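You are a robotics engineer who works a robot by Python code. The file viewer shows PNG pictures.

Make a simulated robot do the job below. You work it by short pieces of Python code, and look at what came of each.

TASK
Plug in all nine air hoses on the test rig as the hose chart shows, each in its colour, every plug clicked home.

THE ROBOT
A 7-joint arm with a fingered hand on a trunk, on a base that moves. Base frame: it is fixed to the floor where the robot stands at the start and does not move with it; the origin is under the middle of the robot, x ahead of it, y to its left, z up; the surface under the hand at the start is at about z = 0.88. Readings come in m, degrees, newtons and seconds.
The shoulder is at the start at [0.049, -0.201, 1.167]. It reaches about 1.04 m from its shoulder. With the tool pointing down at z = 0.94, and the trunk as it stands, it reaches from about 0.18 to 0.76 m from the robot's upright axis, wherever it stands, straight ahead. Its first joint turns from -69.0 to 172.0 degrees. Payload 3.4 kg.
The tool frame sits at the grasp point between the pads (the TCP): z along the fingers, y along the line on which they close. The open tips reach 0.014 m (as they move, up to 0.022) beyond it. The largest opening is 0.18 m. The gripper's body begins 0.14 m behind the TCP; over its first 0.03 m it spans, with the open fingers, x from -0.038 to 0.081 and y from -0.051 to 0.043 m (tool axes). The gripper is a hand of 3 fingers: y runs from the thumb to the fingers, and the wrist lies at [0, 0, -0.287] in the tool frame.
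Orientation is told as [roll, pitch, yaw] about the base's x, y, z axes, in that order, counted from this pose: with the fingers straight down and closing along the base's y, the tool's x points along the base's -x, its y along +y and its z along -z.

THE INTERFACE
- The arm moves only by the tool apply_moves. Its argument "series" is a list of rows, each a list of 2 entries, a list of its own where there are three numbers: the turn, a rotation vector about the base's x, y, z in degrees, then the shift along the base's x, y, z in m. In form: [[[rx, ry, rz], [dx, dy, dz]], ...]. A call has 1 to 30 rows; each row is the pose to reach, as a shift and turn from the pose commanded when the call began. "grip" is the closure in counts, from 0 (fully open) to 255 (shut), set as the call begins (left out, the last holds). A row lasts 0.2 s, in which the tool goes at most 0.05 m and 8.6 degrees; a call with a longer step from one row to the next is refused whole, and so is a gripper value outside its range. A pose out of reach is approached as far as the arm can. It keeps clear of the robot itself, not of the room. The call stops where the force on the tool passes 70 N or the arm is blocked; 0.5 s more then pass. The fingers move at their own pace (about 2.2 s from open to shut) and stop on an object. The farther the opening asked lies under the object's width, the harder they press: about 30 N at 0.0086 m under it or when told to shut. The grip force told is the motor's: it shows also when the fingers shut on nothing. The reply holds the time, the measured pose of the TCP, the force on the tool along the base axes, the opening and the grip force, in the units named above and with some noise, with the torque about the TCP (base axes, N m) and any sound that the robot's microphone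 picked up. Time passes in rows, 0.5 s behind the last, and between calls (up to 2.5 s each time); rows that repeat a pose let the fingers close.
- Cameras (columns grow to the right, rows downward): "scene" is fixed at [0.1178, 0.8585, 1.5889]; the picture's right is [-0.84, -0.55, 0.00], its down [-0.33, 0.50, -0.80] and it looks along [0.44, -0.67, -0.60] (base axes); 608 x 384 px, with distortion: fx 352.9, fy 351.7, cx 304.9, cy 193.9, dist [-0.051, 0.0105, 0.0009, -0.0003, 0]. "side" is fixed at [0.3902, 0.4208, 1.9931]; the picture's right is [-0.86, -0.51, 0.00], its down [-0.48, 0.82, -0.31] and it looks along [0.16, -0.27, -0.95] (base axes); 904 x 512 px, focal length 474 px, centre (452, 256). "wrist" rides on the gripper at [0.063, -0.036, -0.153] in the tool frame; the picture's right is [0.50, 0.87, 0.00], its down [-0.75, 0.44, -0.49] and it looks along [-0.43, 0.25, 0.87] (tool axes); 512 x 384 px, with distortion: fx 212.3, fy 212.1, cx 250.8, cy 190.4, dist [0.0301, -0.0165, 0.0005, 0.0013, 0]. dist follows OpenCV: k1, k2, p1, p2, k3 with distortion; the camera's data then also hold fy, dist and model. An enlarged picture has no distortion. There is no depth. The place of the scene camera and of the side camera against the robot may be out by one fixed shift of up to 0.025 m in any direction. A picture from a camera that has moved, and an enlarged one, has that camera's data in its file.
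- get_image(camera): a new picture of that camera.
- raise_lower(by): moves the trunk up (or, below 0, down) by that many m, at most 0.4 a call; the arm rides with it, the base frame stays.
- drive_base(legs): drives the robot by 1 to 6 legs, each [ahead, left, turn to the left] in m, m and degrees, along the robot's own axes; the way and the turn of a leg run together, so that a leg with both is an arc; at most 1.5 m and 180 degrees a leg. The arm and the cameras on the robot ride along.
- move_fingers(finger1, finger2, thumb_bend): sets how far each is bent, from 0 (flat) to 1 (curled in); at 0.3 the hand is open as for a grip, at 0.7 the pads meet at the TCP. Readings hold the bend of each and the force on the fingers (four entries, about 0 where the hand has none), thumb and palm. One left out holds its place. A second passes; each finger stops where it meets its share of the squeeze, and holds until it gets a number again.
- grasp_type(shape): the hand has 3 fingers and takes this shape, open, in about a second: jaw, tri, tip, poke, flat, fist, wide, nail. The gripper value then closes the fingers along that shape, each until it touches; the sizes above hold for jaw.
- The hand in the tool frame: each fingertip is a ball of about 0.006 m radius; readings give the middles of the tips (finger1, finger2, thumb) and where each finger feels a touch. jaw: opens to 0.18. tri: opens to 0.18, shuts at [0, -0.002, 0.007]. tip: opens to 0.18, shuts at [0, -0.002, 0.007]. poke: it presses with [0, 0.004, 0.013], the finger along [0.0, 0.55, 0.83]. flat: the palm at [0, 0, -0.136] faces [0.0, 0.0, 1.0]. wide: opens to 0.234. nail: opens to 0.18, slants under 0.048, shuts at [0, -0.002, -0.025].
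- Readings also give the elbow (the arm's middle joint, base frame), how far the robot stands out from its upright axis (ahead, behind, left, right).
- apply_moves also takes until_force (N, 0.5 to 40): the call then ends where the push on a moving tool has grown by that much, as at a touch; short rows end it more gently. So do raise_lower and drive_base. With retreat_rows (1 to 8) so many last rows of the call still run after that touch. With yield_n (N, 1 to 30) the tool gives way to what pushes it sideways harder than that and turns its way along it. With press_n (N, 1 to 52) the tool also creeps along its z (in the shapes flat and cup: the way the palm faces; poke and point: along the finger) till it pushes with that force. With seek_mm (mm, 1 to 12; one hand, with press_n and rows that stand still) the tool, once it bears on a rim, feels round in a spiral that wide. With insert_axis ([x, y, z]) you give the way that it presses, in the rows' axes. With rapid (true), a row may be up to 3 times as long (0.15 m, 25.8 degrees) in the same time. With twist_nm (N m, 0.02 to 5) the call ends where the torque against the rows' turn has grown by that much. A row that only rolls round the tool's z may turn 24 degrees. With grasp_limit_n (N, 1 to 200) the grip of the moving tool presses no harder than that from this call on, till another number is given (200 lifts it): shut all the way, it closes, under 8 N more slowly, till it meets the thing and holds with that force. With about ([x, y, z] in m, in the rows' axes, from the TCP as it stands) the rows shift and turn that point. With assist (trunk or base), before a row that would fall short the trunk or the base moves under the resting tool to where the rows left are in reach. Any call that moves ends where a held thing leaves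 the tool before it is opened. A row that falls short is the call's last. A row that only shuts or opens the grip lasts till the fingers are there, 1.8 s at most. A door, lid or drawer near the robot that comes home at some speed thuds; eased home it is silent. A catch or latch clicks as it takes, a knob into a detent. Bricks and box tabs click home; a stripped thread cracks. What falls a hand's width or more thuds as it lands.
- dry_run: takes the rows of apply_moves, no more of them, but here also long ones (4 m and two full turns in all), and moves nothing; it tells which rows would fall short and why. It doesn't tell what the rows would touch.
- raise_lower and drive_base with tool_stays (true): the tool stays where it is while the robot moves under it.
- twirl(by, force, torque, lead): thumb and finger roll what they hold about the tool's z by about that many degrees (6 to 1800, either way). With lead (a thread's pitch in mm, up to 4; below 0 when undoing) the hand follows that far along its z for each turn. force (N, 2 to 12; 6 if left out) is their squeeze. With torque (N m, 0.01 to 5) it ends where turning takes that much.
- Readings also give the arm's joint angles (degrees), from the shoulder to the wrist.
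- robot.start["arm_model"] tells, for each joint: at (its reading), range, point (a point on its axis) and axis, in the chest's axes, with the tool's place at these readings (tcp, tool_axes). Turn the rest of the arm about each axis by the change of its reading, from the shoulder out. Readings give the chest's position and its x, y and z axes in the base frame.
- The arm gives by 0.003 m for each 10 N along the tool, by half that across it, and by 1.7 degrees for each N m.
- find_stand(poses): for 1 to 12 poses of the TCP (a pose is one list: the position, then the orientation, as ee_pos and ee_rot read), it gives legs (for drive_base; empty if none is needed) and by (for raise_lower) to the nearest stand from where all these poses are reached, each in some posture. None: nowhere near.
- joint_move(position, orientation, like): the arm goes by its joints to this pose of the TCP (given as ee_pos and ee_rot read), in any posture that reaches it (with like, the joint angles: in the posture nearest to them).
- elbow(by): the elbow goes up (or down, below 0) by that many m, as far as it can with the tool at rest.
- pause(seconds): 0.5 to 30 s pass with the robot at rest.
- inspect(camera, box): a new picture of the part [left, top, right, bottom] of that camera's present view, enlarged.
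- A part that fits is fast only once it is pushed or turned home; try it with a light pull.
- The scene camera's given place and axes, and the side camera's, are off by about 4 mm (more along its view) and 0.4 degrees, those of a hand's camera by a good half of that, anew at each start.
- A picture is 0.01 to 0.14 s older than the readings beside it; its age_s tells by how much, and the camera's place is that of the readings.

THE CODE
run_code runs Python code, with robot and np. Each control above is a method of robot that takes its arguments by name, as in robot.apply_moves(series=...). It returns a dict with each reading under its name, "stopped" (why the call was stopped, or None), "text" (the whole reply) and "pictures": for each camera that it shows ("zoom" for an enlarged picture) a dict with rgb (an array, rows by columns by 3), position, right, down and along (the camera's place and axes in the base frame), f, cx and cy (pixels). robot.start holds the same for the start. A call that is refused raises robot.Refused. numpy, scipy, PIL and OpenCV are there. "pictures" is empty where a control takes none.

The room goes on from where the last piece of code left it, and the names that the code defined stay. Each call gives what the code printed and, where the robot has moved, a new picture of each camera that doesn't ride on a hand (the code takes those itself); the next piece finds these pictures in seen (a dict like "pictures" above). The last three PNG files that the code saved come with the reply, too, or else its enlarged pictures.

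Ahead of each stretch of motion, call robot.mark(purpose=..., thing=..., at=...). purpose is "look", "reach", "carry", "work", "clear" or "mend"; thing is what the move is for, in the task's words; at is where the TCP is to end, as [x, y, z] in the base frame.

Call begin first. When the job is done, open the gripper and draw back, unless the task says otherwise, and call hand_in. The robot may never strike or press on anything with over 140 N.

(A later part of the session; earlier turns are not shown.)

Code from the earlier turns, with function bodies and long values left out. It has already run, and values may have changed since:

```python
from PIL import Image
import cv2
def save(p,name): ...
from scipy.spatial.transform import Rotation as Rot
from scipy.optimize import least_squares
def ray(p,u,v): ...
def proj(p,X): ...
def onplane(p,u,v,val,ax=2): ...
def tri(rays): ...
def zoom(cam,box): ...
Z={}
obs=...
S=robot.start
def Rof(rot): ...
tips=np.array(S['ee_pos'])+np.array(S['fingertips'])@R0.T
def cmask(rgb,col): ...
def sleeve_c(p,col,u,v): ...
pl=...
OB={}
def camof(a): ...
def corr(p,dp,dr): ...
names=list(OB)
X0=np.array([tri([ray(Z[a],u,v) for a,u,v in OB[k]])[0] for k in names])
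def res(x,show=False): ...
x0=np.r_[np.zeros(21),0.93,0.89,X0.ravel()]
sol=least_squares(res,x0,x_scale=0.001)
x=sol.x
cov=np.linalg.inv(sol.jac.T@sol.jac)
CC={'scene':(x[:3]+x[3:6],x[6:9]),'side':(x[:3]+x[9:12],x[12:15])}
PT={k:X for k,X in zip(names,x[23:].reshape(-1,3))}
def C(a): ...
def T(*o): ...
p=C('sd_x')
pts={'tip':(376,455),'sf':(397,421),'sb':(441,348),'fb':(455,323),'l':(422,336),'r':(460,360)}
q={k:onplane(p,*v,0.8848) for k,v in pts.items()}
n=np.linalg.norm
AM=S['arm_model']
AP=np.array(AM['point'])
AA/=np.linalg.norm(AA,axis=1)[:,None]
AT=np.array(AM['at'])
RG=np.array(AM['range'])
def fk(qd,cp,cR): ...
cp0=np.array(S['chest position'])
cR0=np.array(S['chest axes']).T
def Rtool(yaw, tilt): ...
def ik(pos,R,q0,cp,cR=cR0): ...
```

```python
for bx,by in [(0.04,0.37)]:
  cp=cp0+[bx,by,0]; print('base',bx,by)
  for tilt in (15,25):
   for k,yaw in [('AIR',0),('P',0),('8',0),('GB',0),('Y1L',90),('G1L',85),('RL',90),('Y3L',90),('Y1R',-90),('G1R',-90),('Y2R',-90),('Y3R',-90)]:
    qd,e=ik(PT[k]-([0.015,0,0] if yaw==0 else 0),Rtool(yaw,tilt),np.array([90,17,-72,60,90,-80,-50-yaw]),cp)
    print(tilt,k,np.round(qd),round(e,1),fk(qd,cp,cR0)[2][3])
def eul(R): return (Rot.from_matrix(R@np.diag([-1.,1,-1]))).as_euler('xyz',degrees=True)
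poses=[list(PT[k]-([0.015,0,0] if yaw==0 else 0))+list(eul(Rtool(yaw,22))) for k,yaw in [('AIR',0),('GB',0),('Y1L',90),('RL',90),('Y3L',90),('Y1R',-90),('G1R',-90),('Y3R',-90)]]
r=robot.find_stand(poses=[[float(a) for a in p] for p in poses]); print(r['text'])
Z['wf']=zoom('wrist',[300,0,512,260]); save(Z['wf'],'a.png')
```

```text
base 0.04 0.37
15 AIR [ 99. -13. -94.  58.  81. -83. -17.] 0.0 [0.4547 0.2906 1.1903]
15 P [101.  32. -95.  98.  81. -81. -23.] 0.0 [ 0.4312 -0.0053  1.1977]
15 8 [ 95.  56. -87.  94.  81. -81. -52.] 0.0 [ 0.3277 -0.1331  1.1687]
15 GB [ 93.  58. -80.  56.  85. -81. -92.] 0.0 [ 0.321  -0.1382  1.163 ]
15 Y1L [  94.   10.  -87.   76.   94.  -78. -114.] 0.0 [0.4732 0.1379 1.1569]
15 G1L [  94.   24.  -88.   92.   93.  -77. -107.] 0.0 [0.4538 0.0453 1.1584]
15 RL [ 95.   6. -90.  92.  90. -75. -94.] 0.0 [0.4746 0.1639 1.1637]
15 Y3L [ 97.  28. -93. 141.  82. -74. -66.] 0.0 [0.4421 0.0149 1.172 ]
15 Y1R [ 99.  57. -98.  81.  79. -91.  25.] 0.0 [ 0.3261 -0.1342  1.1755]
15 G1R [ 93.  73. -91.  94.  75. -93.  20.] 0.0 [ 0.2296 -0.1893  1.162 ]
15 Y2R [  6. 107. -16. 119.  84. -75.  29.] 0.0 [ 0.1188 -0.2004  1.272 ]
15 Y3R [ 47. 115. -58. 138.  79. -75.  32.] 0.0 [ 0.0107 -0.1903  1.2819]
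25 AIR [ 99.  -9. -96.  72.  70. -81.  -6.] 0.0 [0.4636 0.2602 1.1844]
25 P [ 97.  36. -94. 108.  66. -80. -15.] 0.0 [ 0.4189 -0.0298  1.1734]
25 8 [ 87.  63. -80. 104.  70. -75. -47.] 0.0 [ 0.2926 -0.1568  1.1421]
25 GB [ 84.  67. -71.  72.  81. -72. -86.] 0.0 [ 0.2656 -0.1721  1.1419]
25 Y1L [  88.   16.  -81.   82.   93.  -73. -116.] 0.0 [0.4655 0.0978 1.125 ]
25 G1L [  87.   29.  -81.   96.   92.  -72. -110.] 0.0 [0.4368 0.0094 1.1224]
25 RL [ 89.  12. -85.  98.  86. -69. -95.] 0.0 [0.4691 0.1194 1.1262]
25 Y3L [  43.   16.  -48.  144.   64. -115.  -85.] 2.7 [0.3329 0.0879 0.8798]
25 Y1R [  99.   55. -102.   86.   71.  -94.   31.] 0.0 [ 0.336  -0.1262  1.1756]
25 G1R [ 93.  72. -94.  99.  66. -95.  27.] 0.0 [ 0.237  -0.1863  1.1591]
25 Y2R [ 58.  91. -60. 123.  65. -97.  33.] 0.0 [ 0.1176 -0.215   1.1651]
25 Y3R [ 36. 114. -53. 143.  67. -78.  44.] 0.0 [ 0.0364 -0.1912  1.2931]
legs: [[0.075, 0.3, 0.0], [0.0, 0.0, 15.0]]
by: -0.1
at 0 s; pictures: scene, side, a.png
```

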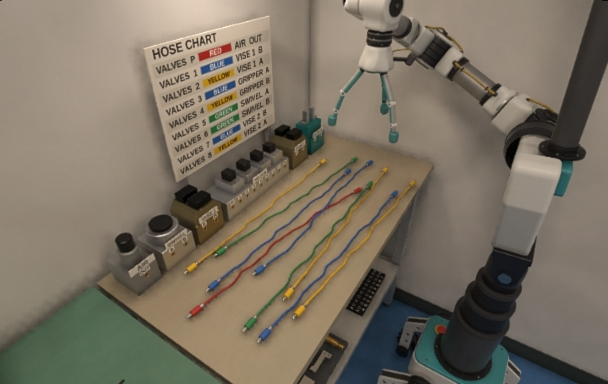

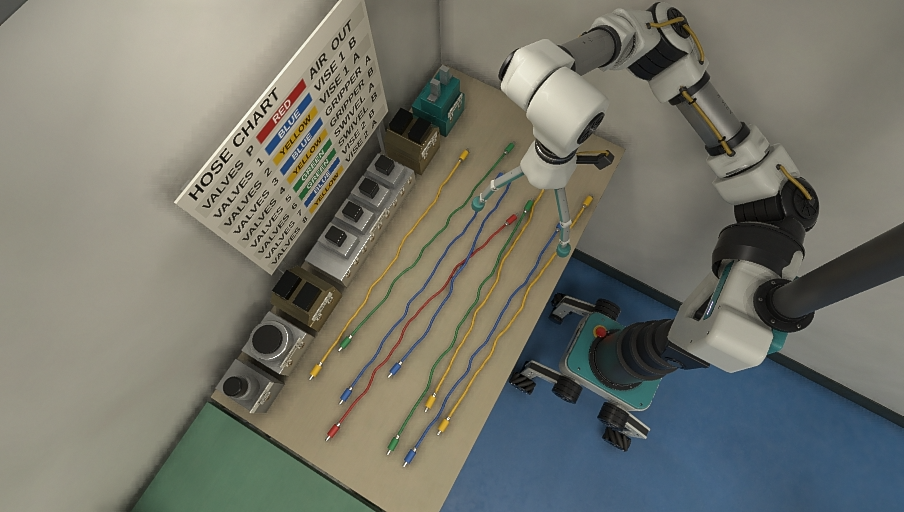

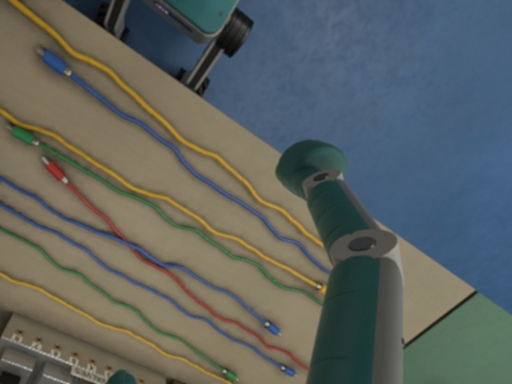

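```python
robot.mark(purpose='reach',thing='first yellow hose plug',at=[0.703,0.50,0.89])
r=robot.drive_base(legs=[[0.01,0.38,0]]); print(r['text']); L=r
```

```text
t: 2.6
ee_pos: [0.4545, 0.4107, 1.1818]
ee_rot: [0.1, 0.2, 0.3]
force: [0.8, -0.6, 0.5]
ft_torque: [-0.01, -0.01, -0.01]
width: 0.1799
grasp_force: 0.1
shape: jaw
bend: [0.3, 0.3, 0.3]
finger forces: [0.0, 0.0, 0.1, 0.1, 0.0, 0.0]
fingertips: [[0.0823, 0.0481, 0.0068], [-0.083, 0.0483, 0.0067], [0.0008, -0.0965, 0.0068]]
joint angles: [117.3, 17.6, -72.8, 85.0, -69.5, 114.2, 165.1]
elbow: [0.405, 0.0943, 1.3174]
trunk travel left (down, up): [-0.275, 0.267]
robot x, y, heading: [0.0107, 0.3789, 0.3]
stands out: [0.559, 0.259, 0.247, 0.37]
chest position: [0.0415, 0.3774, 1.1686]
chest axes: [[0.995, 0.0057, -0.0996], [-0.0054, 1.0, 0.0025], [0.0996, -0.002, 0.995]]
at 3 s; pictures: scene, side
```

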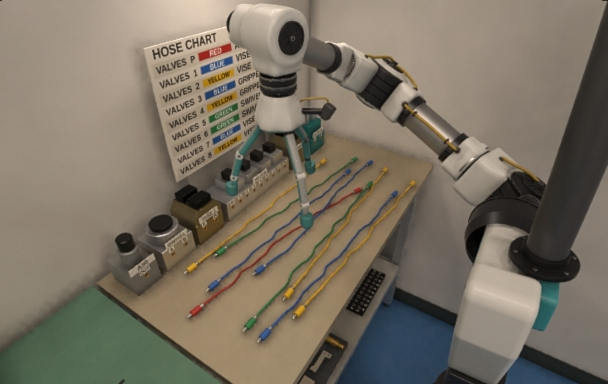

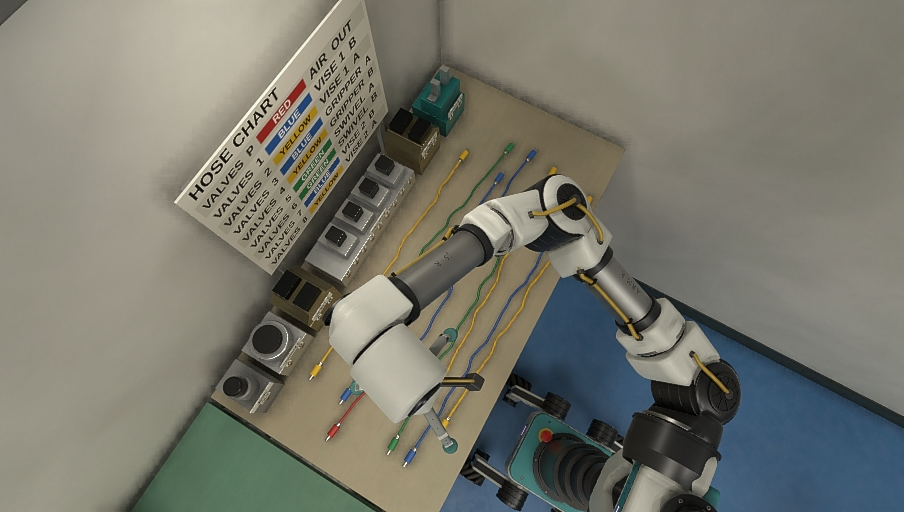

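```python
W1=robot.get_image(camera='wrist')['pictures']['wrist']; save(W1,'a.png')
print({k:np.round(proj(W1,PT[k])) for k in PT})
cp1=np.array(L['chest position']);cR1=np.array(L['chest axes']).T
tgt=np.array([0.64,0.48,1.08]);Rt=Rtool(90,20)
qd,e=ik(tgt,Rt,np.array([100,17,-80,80,90,-90,-110.]),cp1,cR1); print(qd,e)
q0=np.array(L['joint angles'])
for s in np.linspace(0,1,11):
    p,TR,pp=fk(q0+(qd-q0)*s,cp1,cR1); print(round(s,1),p,TR[:,2],pp[5])
```

```text
{'Y1L': array([232., 217.]), 'G1L': array([206., 197.]), 'B1L': array([252., 193.]), 'RL': array([283., 201.]), 'B2L': array([227., 151.]), 'G2L': array([299., 151.]), 'Y2L': array([260., 113.]), 'B3L': array([313., 134.]), 'Y3L': array([286.,  96.]), 'Y1R': array([-63.,  73.]), 'G1R': array([-63.,  24.]), 'B1R': array([-54.,  18.]), 'B2R': array([-21.,  19.]), 'RR': array([ -8., -12.]), 'G2R': array([-28., -33.]), 'Y2R': array([35., 24.]), 'B3R': array([ 12., -65.]), 'Y3R': array([238., 176.]), 'AIR': array([255., 252.]), 'SWA': array([227., 240.]), 'SWB': array([211., 234.]), 'V1A': array([185., 223.]), 'V1B': array([167., 215.]), 'P': array([136., 203.]), '1': array([121., 197.]), '2': array([105., 190.]), '3': array([ 88., 183.]), '4': array([ 71., 176.]), '5': array([ 53., 169.]), '6': array([ 35., 162.]), '7': array([ 17., 154.]), '8': array([ -2., 146.]), 'V2A': array([-44., 127.]), 'V2B': array([-66., 117.]), 'GA': array([-95., 100.]), 'GB': array([-96.,  96.])}
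[ 109.5282   17.3387  -81.1122   82.9021  109.2828  -85.6934 -110.9065] 0.0010966413771991126
0.0 [0.4499 0.4125 1.1848] [ 0.0004  0.0013 -1.    ] [0.4499 0.4122 1.472 ]
0.1 [0.393  0.5147 1.2237] [-0.2285  0.3815 -0.8957] [0.4587 0.4052 1.4809]
0.2 [0.3554 0.5943 1.3152] [-0.4125  0.6848 -0.6008] [0.474  0.3977 1.4878]
0.3 [0.3685 0.6415 1.4322] [-0.439   0.8751 -0.2038] [0.4947 0.3903 1.4908]
0.4 [0.4428 0.6569 1.5325] [-0.2665  0.9514  0.1545] [0.5195 0.3837 1.4882]
0.5 [0.5619 0.6481 1.5766] [0.0546 0.9391 0.3393] [0.5463 0.3784 1.4792]
0.6 [0.688  0.6256 1.5435] [0.4005 0.8727 0.2792] [0.5731 0.3748 1.4634]
0.7 [0.7774 0.5972 1.4404] [ 0.6268  0.7792 -0.0026] [0.5975 0.3734 1.4412]
0.8 [0.7987 0.5658 1.2998] [ 0.6305  0.6674 -0.3966] [0.6177 0.3741 1.4137]
0.9 [0.7456 0.5285 1.1666] [ 0.3952  0.5277 -0.752 ] [0.6322 0.377  1.3826]
1.0 [0.64 0.48 1.08] [ 0.      0.3421 -0.9397] [0.64   0.3818 1.3499]
at 3 s; pictures: a.png
```

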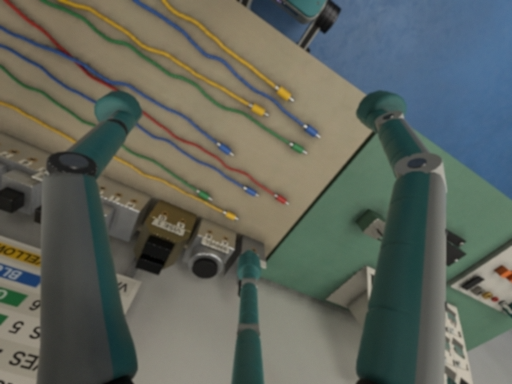

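```python
Z['w7']=zoom('wrist',[140,180,280,285]); Z['w8']=zoom('wrist',[200,80,340,185])
tgt=np.array([0.56,0.47,1.08]);Rt=Rtool(90,20)
qd,e=ik(tgt,Rt,np.array([100,17,-80,80,90,-90,-110.]),cp1,cR1); print(qd,e)
for s in np.linspace(0,1,11):
    p,TR,pp=fk(q0+(qd-q0)*s,cp1,cR1); print(round(s,1),p,TR[:,2])
fl=lambda a:[float(b) for b in a]
try:
    r=robot.joint_move(position=fl(tgt),orientation=fl(eul(Rt)),like=fl(qd)); print(r['text']); L=r
except robot.Refused as ex:
    print('refused',ex)
```

```text
[110.9023  25.0545 -80.5299 102.0419 110.6673 -82.5916 -99.4988] 0.0007220618741079005
0.0 [0.4499 0.4125 1.1848] [ 0.0004  0.0013 -1.    ]
0.1 [0.3847 0.5072 1.2202] [-0.2276  0.3654 -0.9026]
0.2 [0.3335 0.5796 1.3058] [-0.429   0.6524 -0.6247]
0.3 [0.3284 0.6234 1.4173] [-0.4897  0.8369 -0.2445]
0.4 [0.3826 0.6418 1.5161] [-0.3584  0.9272  0.1087]
0.5 [0.4837 0.6426 1.5641] [-0.0719  0.9494  0.3057]
0.6 [0.5976 0.633  1.5389] [0.2586 0.9274 0.2703]
0.7 [0.6824 0.6152 1.4439] [0.495  0.8689 0.0139]
0.8 [0.7058 0.5857 1.3077] [ 0.5318  0.7632 -0.3672]
0.9 [0.6588 0.5386 1.173 ] [ 0.3439  0.5914 -0.7294]
1.0 [0.56 0.47 1.08] [ 0.      0.3421 -0.9397]
t: 9.3
ee_pos: [0.5594, 0.4705, 1.0807]
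ee_rot: [-0.2, -20.0, 90.0]
force: [0.2, 0.2, -0.1]
ft_torque: [-0.01, 0.0, -0.03]
width: 0.1799
grasp_force: 0.2
shape: jaw
bend: [0.3, 0.3, 0.3]
finger forces: [0.0, 0.0, 0.0, 0.0, 0.0, 0.0]
fingertips: [[0.0823, 0.0481, 0.0068], [-0.083, 0.0483, 0.0067], [0.0008, -0.0965, 0.0068]]
joint angles: [110.5, 24.9, -80.0, 102.8, 110.0, -82.9, -98.4]
elbow: [0.4066, 0.0474, 1.2682]
trunk travel left (down, up): [-0.275, 0.267]
robot x, y, heading: [0.0099, 0.3807, 0.2]
stands out: [0.656, 0.259, 0.246, 0.406]
chest position: [0.0411, 0.3768, 1.1708]
chest axes: [[0.9952, 0.0055, -0.0973], [-0.0053, 1.0, 0.0028], [0.0973, -0.0023, 0.9953]]
at 9 s; pictures: scene, side, 036_zoom.png, 037_zoom.png
```

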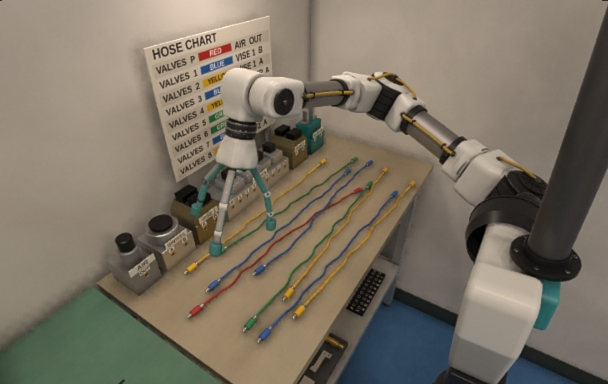

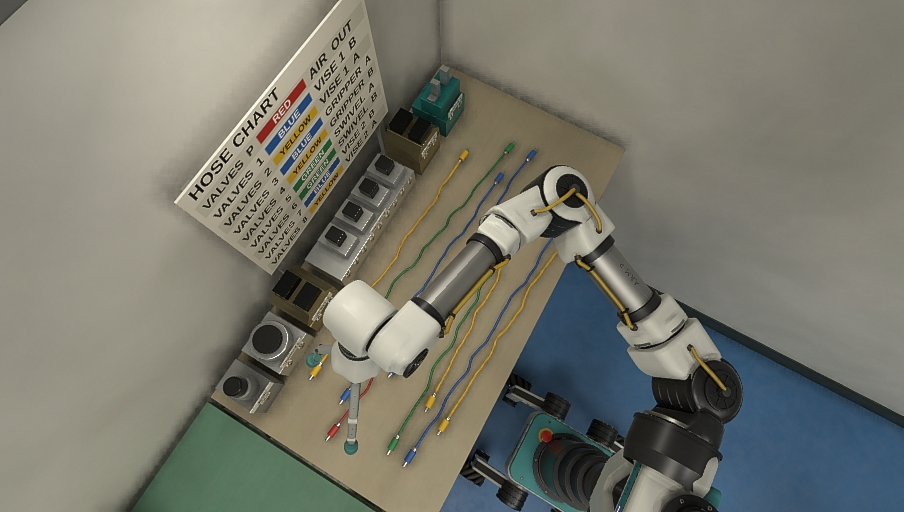

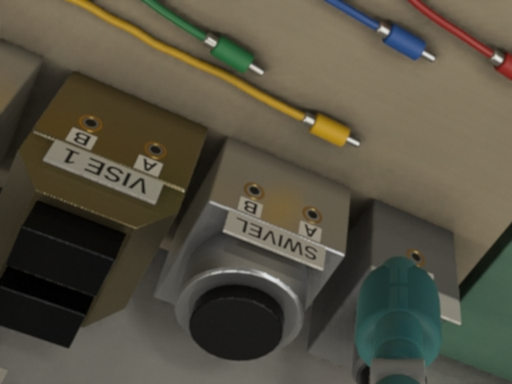

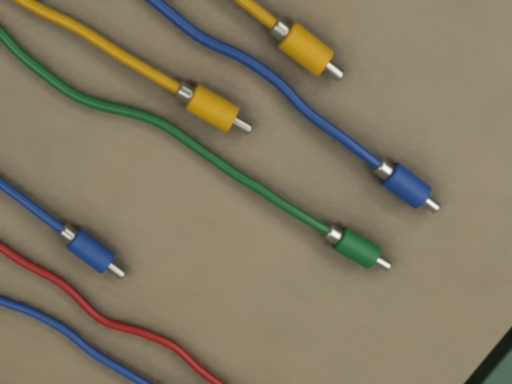

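```python
W2=robot.get_image(camera='wrist')['pictures']['wrist']; save(W2,'a.png')
CMD={'p':tgt.copy(),'R':Rt.copy()}
from scipy.spatial.transform import Slerp
def brief(r):
    ks=['t','ee_pos','ee_rot','force','ft_torque','width','grasp_force','bend','finger forces','fingertips','joint angles']
    print('; '.join(f"{k}: {r[k]}" for k in ks if k in r))
    extra=[l for l in r['text'].split('\n') if l.split(':')[0] not in ks+['shape','elbow','trunk travel left (down, up)','robot x, y, heading','stands out','chest position','chest axes']]
    if extra: print('   >>',' | '.join(extra))
def rows_for(poses):
    return [[fl(np.degrees(Rot.from_matrix(R@CMD['R'].T).as_rotvec())),fl(p-CMD['p'])] for p,R in poses]
def path(wps,step=0.04,rstep=7.5,smooth=2,ease=True):
    # wps: list of (p,R); corners rounded, ends eased
    P=[CMD['p']]+[np.array(w[0],float) for w in wps]; Rs=[CMD['R']]+[w[1] for w in wps]
    rv=[np.degrees(Rot.from_matrix(Rs[i+1]@Rs[i].T).magnitude()) for i in range(len(P)-1)]
    c=np.array([max(np.linalg.norm(P[i+1]-P[i])/step,rv[i]/rstep,1e-6) for i in range(len(P)-1)])
    s=np.r_[0,np.cumsum(c)]; tot=s[-1]
    sl=Slerp(s,Rot.from_matrix(np.array(Rs)))
    n=int(np.ceil(tot))+(2 if ease and tot>1.5 else 0)
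    w=np.ones(n)
    if ease and n>=4: w[0]=0.5;w[-1]=0.3;w[-2]=0.7
    u=np.cumsum(w)/w.sum()*tot; u[-1]=tot
    P=np.array(P); out=[]
    for k,uk in enumerate(u):
        h=min(smooth*0.35,uk,tot-uk); uu=np.linspace(uk-h,uk+h,9)
        p=np.array([np.interp(uu,s,P[:,j]).mean() for j in range(3)])
        out.append((p,sl(min(uk,tot)).as_matrix()))
    return out
def sync(r):
    CMD['p']=np.array(r['ee_pos']);CMD['R']=Rof(r['ee_rot'])
def run(poses,quiet=False,**kw):
    global L
    for i in range(0,len(poses),30):
        ch=poses[i:i+30]
        r=robot.apply_moves(series=rows_for(ch),**kw); L=r
        if r['stopped']:
            sync(r); print('STOPPED',r['stopped']); break
        CMD['p'],CMD['R']=ch[-1][0].copy(),ch[-1][1].copy()
    if not quiet: brief(r)
    return r
def go(*wps,step=0.04,rstep=7.5,**kw): return run(path(wps,step,rstep),**kw)
r=go(([0.66,0.49,0.99],Rt),step=0.015,grip=212)
print(r['pictures'].keys())
Z['h1']=zoom('scene',[170,150,290,270]); save(Z['h1'],'b.png')
W3=robot.get_image(camera='wrist')['pictures']['wrist']; save(W3,'c.png')
```

```text
t: 12.0; ee_pos: [0.6601, 0.49, 0.9902]; ee_rot: [0.0, -20.1, 89.9]; force: [0.0, -0.4, -0.1]; ft_torque: [-0.01, 0.01, 0.03]; width: 0.0302; grasp_force: 0.0; bend: [0.64, 0.64, 0.63]; finger forces: [0.1, 0.0, 0.0, 0.0, 0.0, 0.0]; fingertips: [[0.0164, 0.0106, 0.0068], [-0.0181, 0.0093, 0.0074], [-0.0002, -0.0211, 0.0073]]; joint angles: [101.4, 16.5, -83.3, 83.8, 102.0, -80.4, -111.6]
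   >> joints allow a turn about the tool's z of: [310.0, -60.0]
dict_keys([])
at 12 s; pictures: scene, side, a.png, b.png, c.png
```

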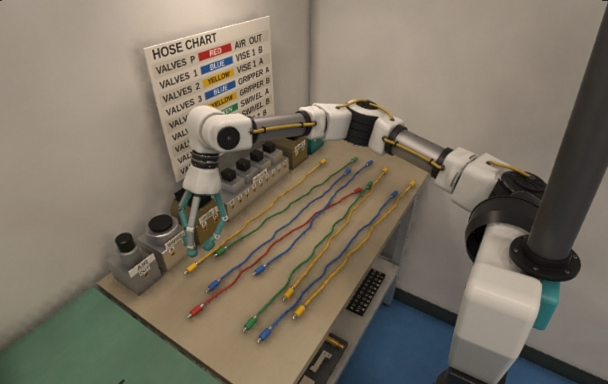

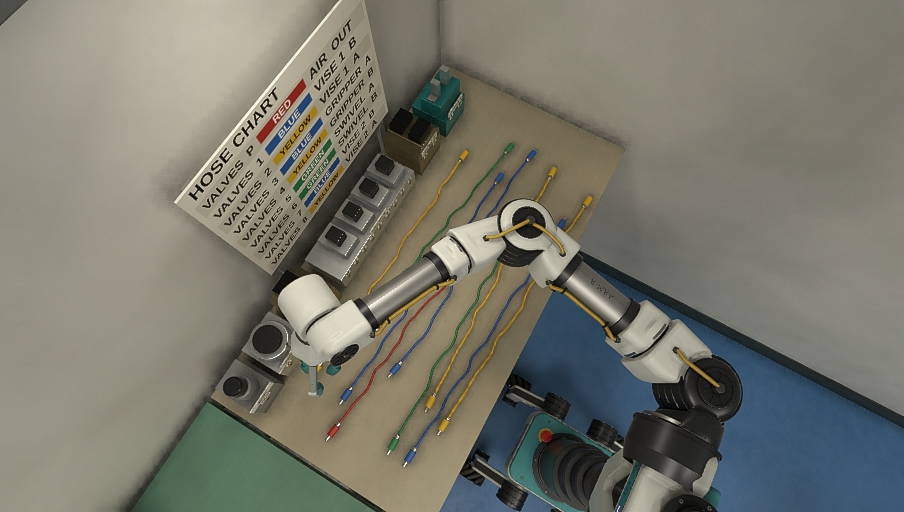

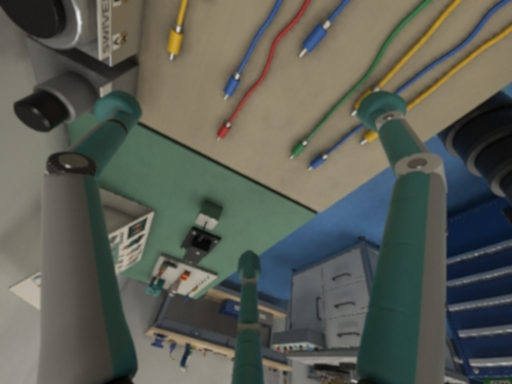

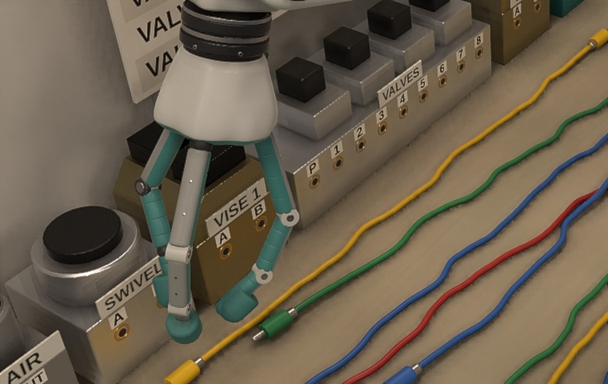

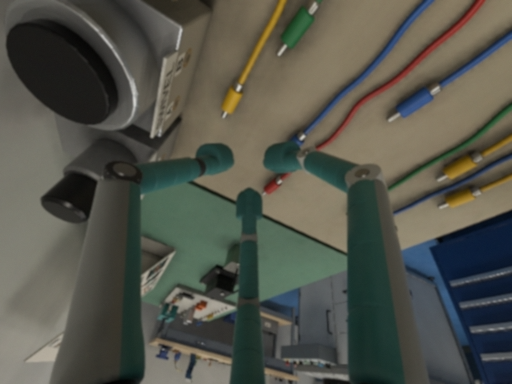

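```python
Z['sc_f']=zoom('scene',[170,185,240,262]); save(Z['sc_f'],'a.png')
Z['w9']=zoom('wrist',[190,120,310,210]); save(Z['w9'],'b.png')
Z['w10']=zoom('wrist',[190,60,290,135]); save(Z['w10'],'c.png')
def t2b(x): return CMD['p']+np.asarray(x)@CMD['R'].T
def b2t(X): return (np.asarray(X)-CMD['p'])@CMD['R']
tp=t2b(L['fingertips']); print(proj(C('sc_f'),tp),proj(Z['w9'],tp))
def onfplane(p,u,v,ang,off=0):
    o,d=ray(p,u,v); o=b2t(o); d=d@CMD['R']
    e=np.array([np.cos(np.radians(ang)),np.sin(np.radians(ang)),0]); nn=np.array([-e[1],e[0],0])
    X=o+d*(off-o@nn)/(d@nn); return np.array([X@e,X[2]])
pc=corr(Z['h1'],*CC['scene'])
for uv in [(262,135),(291,218),(264,277),(240,298),(222,316)]: print(uv,onfplane(pc,*uv,30),onfplane(pc,*uv,30,0.007))
```

```text
[[315.7109 297.7948]
 [259.6879 320.6594]
 [244.3207 283.8538]] [[347.3324 171.2315]
 [250.6698 304.8933]
 [156.9139 163.1913]]
(262, 135) [ 0.0271 -0.1322] [ 0.0249 -0.135 ]
(291, 218) [ 0.0572 -0.0637] [ 0.0547 -0.0672]
(264, 277) [ 0.042  -0.0137] [ 0.0396 -0.0177]
(240, 298) [0.0252 0.0034] [ 0.023  -0.0008]
(222, 316) [0.0129 0.0181] [0.0108 0.0138]
at 12 s; pictures: a.png, b.png, c.png
```

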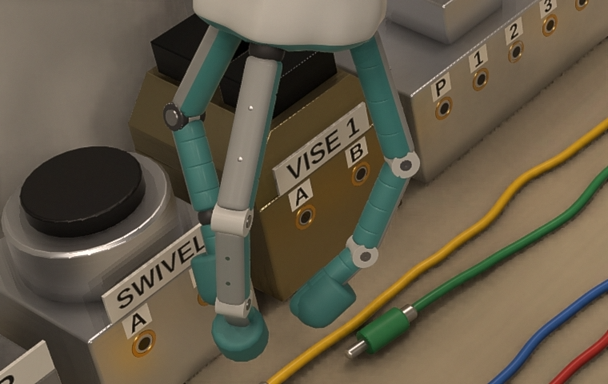

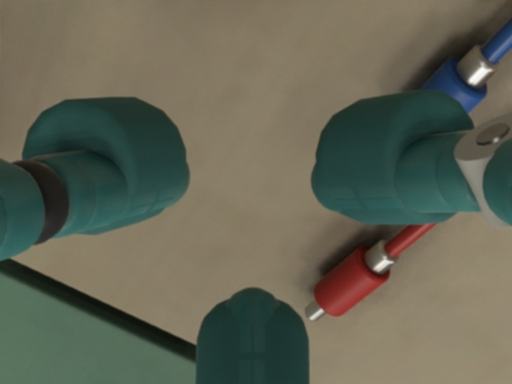

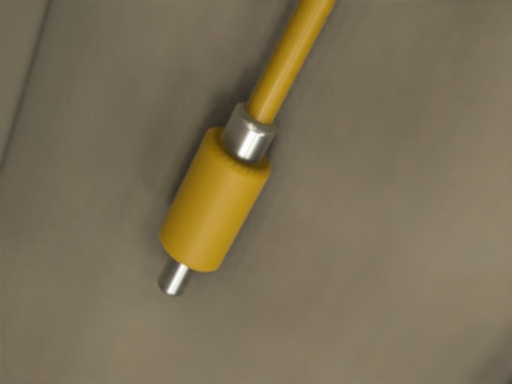

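```python
def Rg(head,tilt,roll=0):
    return Rot.from_euler('z',head,degrees=True).as_matrix()@Rot.from_euler('x',roll,degrees=True).as_matrix()@Rot.from_euler('y',-tilt,degrees=True).as_matrix()@Rtool(-30,0)
print(L['chest position'],L['chest axes'])
cp1=np.array(L['chest position']);cR1=np.array(L['chest axes']).T
for dz in (0,0.08):
  for k,yaw in [('AIR',0),('SWB',0),('P',0),('4',0),('8',0),('GB',0),('Y1L',80),('G1L',85),('RL',90),('Y3L',90),('B3L',90),('Y1R',-90),('G1R',-90),('Y2R',-90),('B3R',-90),('Y3R',-90)]:
    qd,e=ik(PT[k]-([0.02,0,0] if yaw==0 else 0),Rg(yaw,47),np.array([90,30,-80,90,80,-70,-20-yaw*0.7]),cp1+[0,0,dz],cR1)
    pp=fk(qd,cp1+[0,0,dz],cR1)[2]
    print(dz,k,np.round(qd),round(e,1),pp[3],pp[5])
Z['w11']=zoom('wrist',[150,0,270,90]); save(Z['w11'],'a.png')
Z['w12']=zoom('wrist',[380,60,512,220]); save(Z['w12'],'b.png')
Z['w13']=zoom('wrist',[80,120,240,240]); save(Z['w13'],'c.png')
```

```text
[0.0419, 0.3769, 1.1709] [[0.9952, 0.0055, -0.0978], [-0.0053, 1.0, 0.0025], [0.0978, -0.0019, 0.9952]]
0 AIR [ 90.  -4. -99.  84.  38. -83.  36.] 0.0 [0.4373 0.2401 1.1259] [0.518  0.5973 1.116 ]
0 SWB [ 89.  15. -98. 102.  34. -84.  35.] 0.0 [0.4359 0.1128 1.1206] [0.52  0.469 1.116]
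0 P [ 78.  40. -86. 116.  29. -79.  20.] 0.0 [ 0.3601 -0.0447  1.0792] [0.523  0.2805 1.116 ]
0 4 [ 69.  56. -74. 118.  32. -69.   8.] 0.0 [ 0.2782 -0.1237  1.073 ] [0.5253 0.1426 1.116 ]
0 8 [ 63.  69. -66. 113.  41. -56.  -6.] 0.0 [ 0.206  -0.1697  1.0929] [0.5273 0.0054 1.1162]
0 GB [ 64.  77. -60.  84.  76. -42. -51.] 0.0 [ 0.1669 -0.1888  1.1227] [ 0.5306 -0.2475  1.1161]
0 Y1L [ 72.  25. -67.  88.  88. -59. -86.] 0.0 [0.397  0.0452 1.0404] [0.6667 0.2933 1.0806]
0 G1L [ 70.  34. -61.  92.  96. -65. -98.] 0.0 [ 0.3678 -0.0118  1.0387] [0.6626 0.2054 1.0807]
0 RL [ 72.  22. -72. 100.  85. -57. -80.] 0.0 [0.4022 0.066  1.0343] [0.5954 0.3765 1.0806]
0 Y3L [ 40.  42. -49. 144.  71. -71. -68.] 0.1 [ 0.2494 -0.0615  0.9354] [0.3941 0.2444 1.0806]
0 B3L [ 64.  35. -75. 134.  65. -57. -56.] 0.0 [ 0.3467 -0.0154  1.0013] [0.4238 0.3357 1.0805]
0 Y1R [  95.   45. -109.   80.   56. -100.   68.] 0.0 [ 0.3544 -0.069   1.1575] [0.6895 0.0612 1.0806]
0 G1R [  91.   63. -103.   97.   48. -102.   67.] 0.0 [ 0.2597 -0.15    1.1469] [ 0.5964 -0.0194  1.0806]
0 Y2R [  80.   80.  -94.  122.   44. -109.   73.] 0.0 [ 0.1544 -0.1941  1.1415] [ 0.4666 -0.0114  1.0808]
0 B3R [ 116.   74. -136.  144.   57. -115.  101.] 2.8 [ 0.1907 -0.1831  1.1947] [0.3866 0.1061 1.0799]
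0 Y3R [-12. 116. -21. 143.  51. -90.  98.] 0.0 [ 0.1356 -0.1724  1.3104] [0.3521 0.0155 1.0807]
0.08 AIR [ 77.  -5. -96.  78.  25. -82.  33.] 0.0 [0.4175 0.2463 1.1243] [0.518  0.5973 1.116 ]
0.08 SWB [ 74.  14. -92.  97.  21. -83.  30.] 0.0 [0.4126 0.1204 1.107 ] [0.52  0.469 1.116]
0.08 P [ 64.  38. -80. 111.  18. -76.  17.] 0.0 [ 0.3372 -0.0316  1.0847] [0.523  0.2805 1.116 ]
0.08 4 [ 57.  54. -70. 113.  22. -64.   8.] 0.0 [ 0.2641 -0.1119  1.1002] [0.5253 0.1426 1.116 ]
0.08 8 [ 52.  66. -63. 109.  32. -50.  -3.] 0.0 [ 0.202  -0.1609  1.1352] [0.5273 0.0054 1.1162]
0.08 GB [ 56.  74. -60.  81.  74. -33. -50.] 0.0 [ 0.1731 -0.1827  1.1768] [ 0.5306 -0.2475  1.1161]
0.08 Y1L [ 66.  23. -67.  84.  85. -55. -92.] 0.0 [0.3835 0.0574 1.0801] [0.6667 0.2933 1.0806]
0.08 G1L [  63.   32.  -61.   88.   93.  -62. -104.] 0.0 [0.3557 0.0012 1.0785] [0.6625 0.2054 1.0807]
0.08 RL [ 65.  20. -73.  96.  81. -54. -86.] 0.0 [0.3841 0.0747 1.0699] [0.5954 0.3765 1.0807]
0.08 Y3L [ 49.  50. -73. 139.  63. -51. -70.] 0.0 [ 0.2543 -0.0955  1.0612] [0.394  0.2444 1.0806]
0.08 B3L [ 53.  34. -75. 129.  58. -55. -64.] 0.0 [ 0.3112 -0.0103  1.0271] [0.4238 0.3357 1.0805]
0.08 Y1R [  84.   43. -103.   74.   49.  -96.   69.] 0.0 [ 0.3565 -0.0569  1.1806] [0.6895 0.0612 1.0806]
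0.08 G1R [ 79.  61. -98.  92.  43. -97.  69.] 0.0 [ 0.2656 -0.1402  1.183 ] [ 0.5964 -0.0194  1.0806]
0.08 Y2R [  68.   77.  -92.  117.   38. -103.   78.] 0.0 [ 0.1659 -0.1878  1.1934] [ 0.4666 -0.0114  1.0808]
0.08 B3R [  79.   74. -111.  138.   43. -115.  101.] 0.0 [ 0.1895 -0.181   1.2003] [0.383  0.1067 1.0807]
0.08 Y3R [  42.   88.  -76.  136.   33. -105.   88.] 0.0 [ 0.0939 -0.2044  1.2182] [0.3521 0.0155 1.0807]
at 12 s; pictures: a.png, b.png, c.png
```

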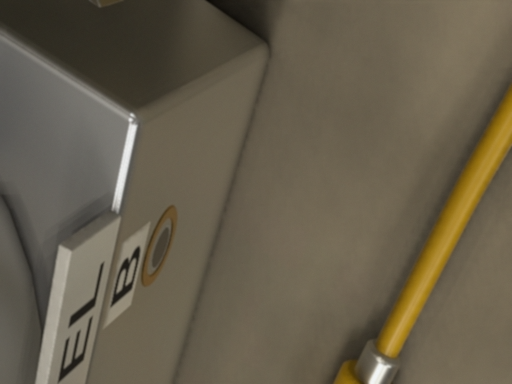

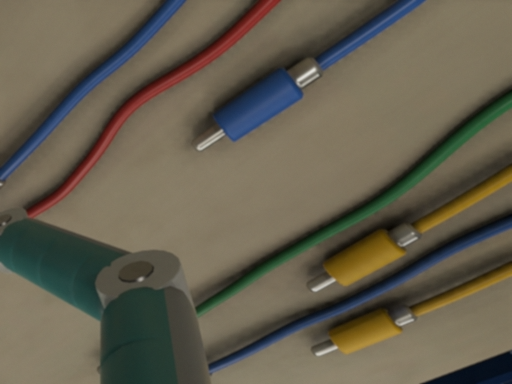

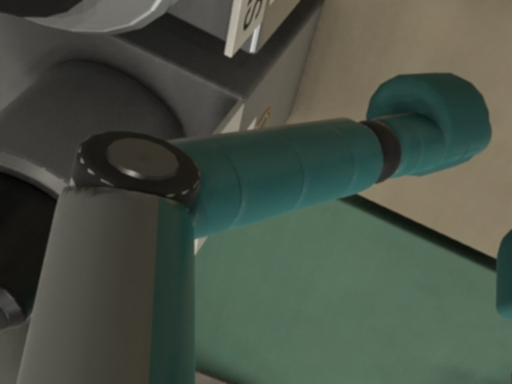

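```python
from scipy.spatial import ConvexHull
SR,SL=0.00705,0.025
def axis_of(head,pitch=0):
    h,pt=np.radians([head,pitch]); return np.array([np.cos(h)*np.cos(pt),np.sin(h)*np.cos(pt),np.sin(pt)])
def cylpts(c,a,prof,n=40):
    e1=np.cross(a,[0.01,0.02,1.]);e1/=np.linalg.norm(e1);e2=np.cross(a,e1)
    t=np.linspace(0,2*np.pi,n,endpoint=False); ring=np.outer(np.cos(t),e1)+np.outer(np.sin(t),e2)
    return np.vstack([c+a*s+ring*r for s,r in prof])
def sleeve_prof(f=0.0006): return [(-SL/2,SR-f),(-SL/2+f,SR),(SL/2-f,SR),(SL/2,SR-f)]
def hull_sd(P,pts):
    eq=ConvexHull(P).equations
    return (pts@eq[:,:2].T+eq[:,2]).max(1)
def blob(p,col,uv,up=3):
    rgb=np.asarray(p['rgb']).astype(np.uint8)
    big=cv2.resize(cv2.GaussianBlur(rgb,(0,0),0.6),None,fx=up,fy=up,interpolation=cv2.INTER_CUBIC)
    m=cmask(big,col); m=cv2.morphologyEx(m,cv2.MORPH_CLOSE,np.ones((5,5),np.uint8))
    dt=cv2.distanceTransform(m,cv2.DIST_L2,5); u,v=int(uv[0]*up),int(uv[1]*up); w=12*up
    sub=dt[max(0,v-w):v+w,max(0,u-w):u+w]; iy,ix=np.unravel_index(sub.argmax(),sub.shape); r=sub.max()
    v2,u2=max(0,v-w)+iy,max(0,u-w)+ix
    k=max(3,int(r*0.35)|1)
    o=cv2.morphologyEx(m,cv2.MORPH_OPEN,cv2.getStructuringElement(cv2.MORPH_ELLIPSE,(k,k)))
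    n_,lab=cv2.connectedComponents(o); b=(lab==lab[v2,u2]).astype(np.uint8)
    c=max(cv2.findContours(b,cv2.RETR_EXTERNAL,cv2.CHAIN_APPROX_NONE)[0],key=len)[:,0,:]
    return (c[::3]+0.5)/up-0.5+PXO
PXO=0.0
def fit_table(p,col,c0,head0,z=0.8848,pts=None):
    if pts is None: pts=blob(p,col,proj(p,c0))
    c0=onplane(p,*pts.mean(0),z)
    def f(x): return hull_sd(proj(p,cylpts(np.array([x[0],x[1],z]),axis_of(x[2]),sleeve_prof())),pts)-x[3]
    s=least_squares(f,[c0[0],c0[1],head0,0],x_scale=[.001,.001,2,1],loss='soft_l1',f_scale=0.7,diff_step=None)
    s=least_squares(f,s.x,x_scale=[.001,.001,2,1],loss='cauchy',f_scale=0.7)
    return np.array([s.x[0],s.x[1],z]),s.x[2],np.median(abs(s.fun)),s.x[3]
def draw(p,items,name,sc=1):
    im=np.ascontiguousarray(np.asarray(p['rgb']).astype(np.uint8)); 
    if sc!=1: im=cv2.resize(im,None,fx=sc,fy=sc,interpolation=cv2.INTER_CUBIC)
    for it in items:
        if isinstance(it,tuple):
            c,a=it
            for prof in (sleeve_prof(),[(SL/2,.003),(SL/2+.0117,.003)],[(-SL/2,.0045),(-SL/2-.0085,.0045)]):
                P=proj(p,cylpts(c,a,prof)); P=P[ConvexHull(P).vertices]
                cv2.polylines(im,[np.int32(((P+0.5)*sc-0.5)*16)],True,(255,0,255),1,cv2.LINE_AA,4)
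        else:
            u=(proj(p,it)+0.5)*sc-0.5
            if np.all(np.abs(u)<5000): cv2.drawMarker(im,(int(round(u[0])),int(round(u[1]))),(255,0,255),cv2.MARKER_CROSS,9,1)
    Image.fromarray(im).save(name)
Z['w20']=W2
views={'sd_p1':['Y1L','G1L','B1L','RL','B2L','G2L','Y2L','B3L','Y3L'],'sd_p2':['Y1R','G1R','RR','G2R','Y3R'],'sc_p1':['Y1L','G1L','B1L','RL','B2L'],'sc_p2':['G2L','Y2L','B3L','Y3L'],
'sc_p3':['Y1R','G1R','B1R','B2R','RR','G2R','Y2R','B3R','Y3R'],'w3':['B1R','B2R'],'w5':['Y1L','G1L','B1L','B2L'],'w6':['B2R','RR','G2R','Y2R','B3R'],'w7':['Y1L','G1L','B1L'],'w8':['B2L','G2L','Y2L','B3L','Y3L'],'w10':['Y1L'],'w12':['B2L','Y2L','Y3L'],'w20':['Y1L','B1L','RL','G2L','B3L']}
OB={k:[] for k in PT}; HD={k:[] for k in pl}
for a,ks in views.items():
    p=C(a); it=[]
    for k in ks:
        c,h,e,g=fit_table(p,k[0],PT[k],90 if k[-1]=='L' else -90); it.append((c,axis_of(h)))
        OB[k].append((a,*proj(p,c))); HD[k].append(h)
        print(a,k,np.round((c-PT[k])*1000,1)[:2],round(h,1),round(e,2),round(g,2))
    if a=='w10': draw(p,it,'a.png')
    if a=='w12': draw(p,it,'b.png')
    if a=='sc_p3': draw(p,it,'c.png')
```

```text
sd_p1 Y1L [0.8 0.2] 88.7 0.13 0.7
sd_p1 G1L [ 0.6 -0. ] 82.2 0.12 0.07
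sd_p1 B1L [0.7 0.1] 86.8 0.12 -0.1
sd_p1 RL [0.3 0.2] 83.9 0.11 0.23
sd_p1 B2L [0.3 0.1] 81.0 0.13 0.04
sd_p1 G2L [-0.  -0.5] 90.7 0.12 -0.05
sd_p1 Y2L [ 0.  -0.5] 92.2 0.14 0.69
sd_p1 B3L [ 0.2 -0.4] 86.4 0.11 -0.06
sd_p1 Y3L [-0.1 -0.3] 86.4 0.12 0.67
sd_p2 Y1R [0.2 1.3] -91.3 0.17 0.69
sd_p2 G1R [0.4 1.7] -97.6 0.18 -0.13
sd_p2 RR [-0.  1.] -107.3 0.15 0.33
sd_p2 G2R [-0.1  1.8] -88.1 0.28 0.02
sd_p2 Y3R [0.  2.1] -93.2 0.18 0.71
sc_p1 Y1L [-0.1  1. ] 88.5 0.13 1.01
sc_p1 G1L [0.  0.9] 81.6 0.2 0.12
sc_p1 B1L [0.2 0.5] 86.8 0.11 -0.21
sc_p1 RL [-0.1  0.4] 83.8 0.13 0.63
sc_p1 B2L [0.1 0.8] 81.3 0.11 -0.24
sc_p2 G2L [ 0.  -0.2] 90.7 0.14 0.3
sc_p2 Y2L [0.1 0. ] 91.9 0.14 1.52
sc_p2 B3L [ 0.5 -0.3] 86.4 0.14 0.17
sc_p2 Y3L [0.1 0.2] 86.3 0.17 1.65
sc_p3 Y1R [-0.4  2.7] -91.7 0.16 0.63
sc_p3 G1R [0.3 2.2] -96.5 0.17 -0.42
sc_p3 B1R [0.1 1.8] -92.9 0.15 -0.51
sc_p3 B2R [0.3 0.4] -97.4 0.14 -0.7
sc_p3 RR [0.1 1. ] -106.9 0.19 0.45
sc_p3 G2R [0.4 1.1] -88.4 0.25 -0.72
sc_p3 Y2R [0.1 0.5] -87.8 0.26 0.67
sc_p3 B3R [-0.1  0.7] -93.2 0.22 -0.69
sc_p3 Y3R [0.5 1.1] -94.1 0.21 0.58
w3 B1R [-2.1  0.2] -93.3 0.12 0.08
w3 B2R [-1.7 -0.1] -98.0 0.14 0.07
w5 Y1L [-1.9 -6.8] 88.2 0.25 0.47
w5 G1L [-1.8 -5.9] 82.5 0.15 -0.51
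w5 B1L [-1.1 -6.3] 86.8 0.19 -0.53
w5 B2L [-1.  -4.9] 80.9 0.18 -0.46
w6 B2R [-1.8 -0.2] -98.1 0.13 -0.11
w6 RR [-1.3 -0.6] -107.4 0.15 0.55
w6 G2R [-1.7  0.1] -88.4 0.23 -0.26
w6 Y2R [-1.6 -0. ] -87.7 0.19 0.92
w6 B3R [-1.3  0.4] -93.6 0.14 -0.04
w7 Y1L [-3.5 -6.6] 89.5 0.27 0.5
w7 G1L [-3.4 -6.3] 82.6 0.18 -0.13
w7 B1L [-3.  -6.9] 87.1 0.2 -0.33
w8 B2L [-2.7 -6.1] 81.3 0.13 -0.2
w8 G2L [-2.8 -7.8] 90.7 0.15 -0.61
w8 Y2L [-2.4 -7. ] 92.1 0.18 0.61
w8 B3L [-2.2 -7.6] 86.6 0.2 -0.24
w8 Y3L [-2.2 -6.9] 86.5 0.19 0.62
w10 Y1L [-3.9 -0.7] 88.9 0.24 2.0
w12 B2L [-5.4 -1.6] 80.8 0.2 0.39
w12 Y2L [-7.4 -1.3] 91.5 0.21 -0.75
w12 Y3L [-8.4 -1.4] 85.3 0.22 -2.22
w20 Y1L [-2.3 -1.9] 89.0 0.33 0.1
w20 B1L [-2.6 -0.1] 86.9 0.25 -0.77
w20 RL [-2.2  2.3] 83.5 0.26 -0.23
w20 G2L [-2.3 -4. ] 89.2 0.16 -1.58
w20 B3L [-2.8 -3.4] 85.7 0.17 -1.14
at 12 s; pictures: c.png, a.png, b.png
```

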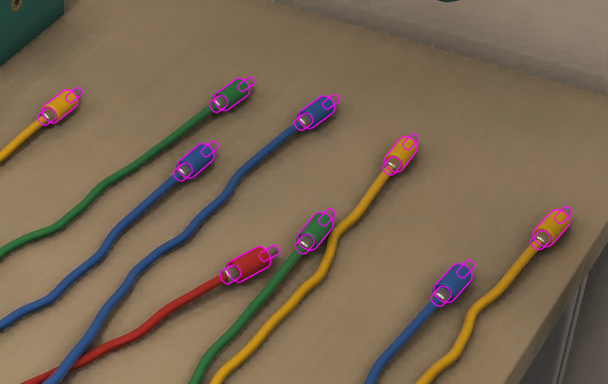

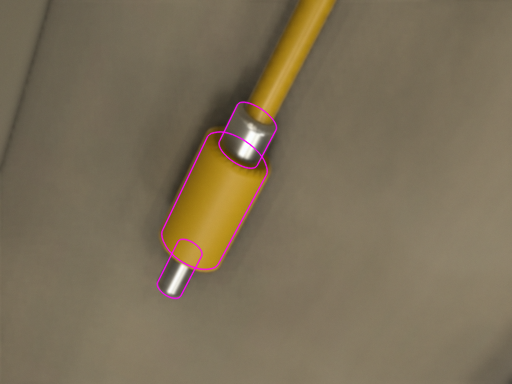

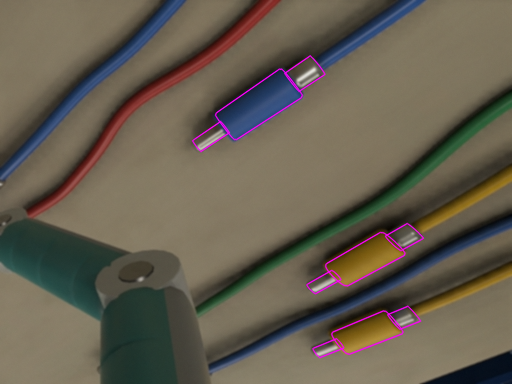

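```python
for a in ['w9','w10','w11','w12','w13']: print(a,Z[a]['position'],Z[a]['along'],Z[a]['right'])
for k,o in obs.items(): OB[k]=[(a,u-0.5,v-0.5) for a,u,v in o]
for k,o in [('8',('w4',80,82.5)),('7',('w4',135.5,105)),('6',('w4',190,127)),('5',('w4',243,148)),('4',('w4',293.5,168.5)),('3',('w4',342.5,188.5)),('1',('w4',437.5,227)),('P',('w4',483.5,245.5)),('V1B',('w5',88.5,283)),('V1A',('w5',142.5,305)),('SWB',('w5',224.5,338)),('SWA',('w5',273.5,358)),('V1B',('w7',91,124)),('V1A',('w7',156.5,151)),('SWB',('w7',254,191)),('SWA',('w7',313,215)),('SWB',('w11',160,245.5))]:
    OB[k].append((o[0],o[1]-0.5,o[2]-0.5))
def wcorr(p,m,dp=np.zeros(3),dr=np.zeros(3)):
    Rc=np.array([p['right'],p['down'],p['along']]).T
    return corr(p,Rc@m[:3]+dp,Rc@m[3:6]+dr)
def BA(OB,PT,sig=0.5):
    names=list(OB); wv=sorted({a for k in OB for a,_,_ in OB[k] if camof(a)=='wrist'})
    byv={}
    for i,k in enumerate(names):
        for a,u,v in OB[k]: byv.setdefault(a,[]).append((i,u,v))
    byv={a:np.array(v) for a,v in byv.items()}; nw=len(wv); o=23+6*nw
    isp=np.array([k in pl for k in names])
    def res(x):
        sh=x[:3]; c={'scene':(sh+x[3:6],x[6:9]),'side':(sh+x[9:12],x[12:15])}
        X=x[o:].reshape(-1,3); W=x[23:o].reshape(-1,6); r=[]
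        for a,v in byv.items():
            if camof(a)=='wrist': j=wv.index(a); q=wcorr(Z[a],x[15:21],W[j,:3],W[j,3:])
            else: q=corr(Z[a],*c[camof(a)])
            r.append(((proj(q,X[v[:,0].astype(int)])-v[:,1:])/sig).ravel())
        r.append((X[:,2]-np.where(isp,x[22],x[21]))/0.0002)
        r+=[sh/0.012,x[3:6]/0.003,x[9:12]/0.003,x[15:18]/0.002,x[6:9]/np.radians(.3),x[12:15]/np.radians(.3),x[18:21]/np.radians(.25),(W[:,:3]/0.0005).ravel(),(W[:,3:]/np.radians(.1)).ravel()]
        return np.concatenate(r)
    x0=np.r_[np.zeros(21),0.92,0.885,np.zeros(6*nw),np.array([PT[k] for k in names]).ravel()]
    s=least_squares(res,x0,x_scale=0.001,loss='soft_l1',f_scale=2); x=s.x
    sd=np.sqrt(np.diag(np.linalg.inv(s.jac.T@s.jac)))
    print('rms',np.sqrt(np.mean(s.fun**2)),'mount',x[15:18]*1000,np.degrees(x[18:21]),'sd',sd[15:18]*1000,np.degrees(sd[18:21]),'z',x[21:23],sd[21:23])
    return x,{k:X for k,X in zip(names,x[o:].reshape(-1,3))},dict(zip(wv,x[23:o].reshape(-1,6)))
x,PT2,WV=BA(OB,PT)
print(x[:15])
for k in WV: print(k,WV[k][:3]*1000,np.degrees(WV[k][3:]))
for k in PT2: print(k,PT2[k],np.round(np.median(HD[k]),1) if k in HD else '')
```

```text
w9 [0.6947 0.3787 1.1129] [-0.2439  0.6986 -0.6727] [-0.8671 -0.4677 -0.1714]
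w10 [0.6947 0.3787 1.1129] [-0.2439  0.6986 -0.6727] [-0.8671 -0.4677 -0.1714]
w11 [0.6947 0.3787 1.1129] [-0.2439  0.6986 -0.6727] [-0.8671 -0.4677 -0.1714]
w12 [0.6947 0.3787 1.1129] [-0.2439  0.6986 -0.6727] [-0.8671 -0.4677 -0.1714]
w13 [0.6947 0.3787 1.1129] [-0.2439  0.6986 -0.6727] [-0.8671 -0.4677 -0.1714]
rms 0.5369027354941257 mount [ 2.4717 -0.3826 -1.1124] [-0.1487  0.0647 -0.13  ] sd [0.8943 1.3392 1.7767] [0.1011 0.0997 0.1055] z [0.9261 0.889 ] [0.0022 0.0022]
[-0.0023 -0.0083 -0.0079 -0.0007 -0.0003  0.0047 -0.0009  0.0019  0.0039  0.0005 -0.0002 -0.0058  0.0018 -0.0018 -0.0002]
w10 [ 0.085  -0.1431 -0.074 ] [-0.0286 -0.013  -0.0074]
w11 [0.162  0.0029 0.0436] [ 0.003  -0.0225 -0.0097]
w12 [-0.2168  0.1922 -0.289 ] [-0.0036 -0.1028 -0.0178]
w20 [-0.0756 -0.0809 -0.0714] [-0.0363  0.0496 -0.036 ]
w3 [0.0805 0.0705 0.0225] [ 0.022  -0.0292  0.0107]
w4 [-0.1445 -0.0776  0.2694] [-0.0256 -0.0268  0.0924]
w5 [-0.029  -0.0042 -0.0146] [0.0517 0.0187 0.0599]
w6 [0.0241 0.0865 0.0217] [ 0.0178 -0.0102  0.0584]
w7 [ 0.0658 -0.0756  0.0141] [ 0.0347 -0.0126 -0.1183]
w8 [0.0487 0.0448 0.0886] [ 0.01   -0.0249 -0.0459]
Y1L [0.6973 0.4955 0.889 ] 88.8
G1L [0.6752 0.4108 0.889 ] 82.4
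B1L [0.6089 0.5048 0.8891] 86.8
RL [0.59   0.5807 0.8892] 83.8
B2L [0.5457 0.4022 0.8889] 81.0
G2L [0.4642 0.5368 0.889 ] 90.7
Y2L [0.4407 0.4226 0.889 ] 92.0
B3L [0.4203 0.5393 0.8891] 86.4
Y3L [0.3907 0.4494 0.8891] 86.4
Y1R [ 0.6847 -0.1443  0.889 ] -91.5
G1R [ 0.5931 -0.2238  0.889 ] -97.0
B1R [ 0.5742 -0.1345  0.889 ] -93.1
B2R [ 0.5337 -0.2347  0.8891] -98.0
RR [ 0.4927 -0.0491  0.8891] -107.3
G2R [ 0.4736 -0.1036  0.8891] -88.4
Y2R [ 0.4644 -0.2169  0.889 ] -87.7
B3R [ 0.3812 -0.0997  0.8891] -93.4
Y3R [ 0.3513 -0.1891  0.889 ] -93.7
AIR [0.7404 0.5915 0.926 ] 
SWA [0.7418 0.5088 0.9261] 
SWB [0.7425 0.4648 0.9261] 
V1A [0.7436 0.3945 0.9262] 
V1B [0.7442 0.3504 0.9263] 
P [0.7458 0.2788 0.926 ] 
1 [0.7466 0.2445 0.926 ] 
2 [0.7475 0.2104 0.926 ] 
3 [0.748  0.1766 0.926 ] 
4 [0.7484 0.1428 0.9261] 
5 [0.7491 0.1089 0.9261] 
6 [0.7498 0.0751 0.9261] 
7 [0.7503 0.0411 0.9261] 
8 [0.7506 0.0073 0.9262] 
V2A [ 0.7512 -0.0689  0.9261] 
V2B [ 0.7521 -0.1129  0.9261] 
GA [ 0.7535 -0.1979  0.9261] 
GB [ 0.7544 -0.2419  0.9261]
at 12 s; pictures: none, as the robot has not moved
```

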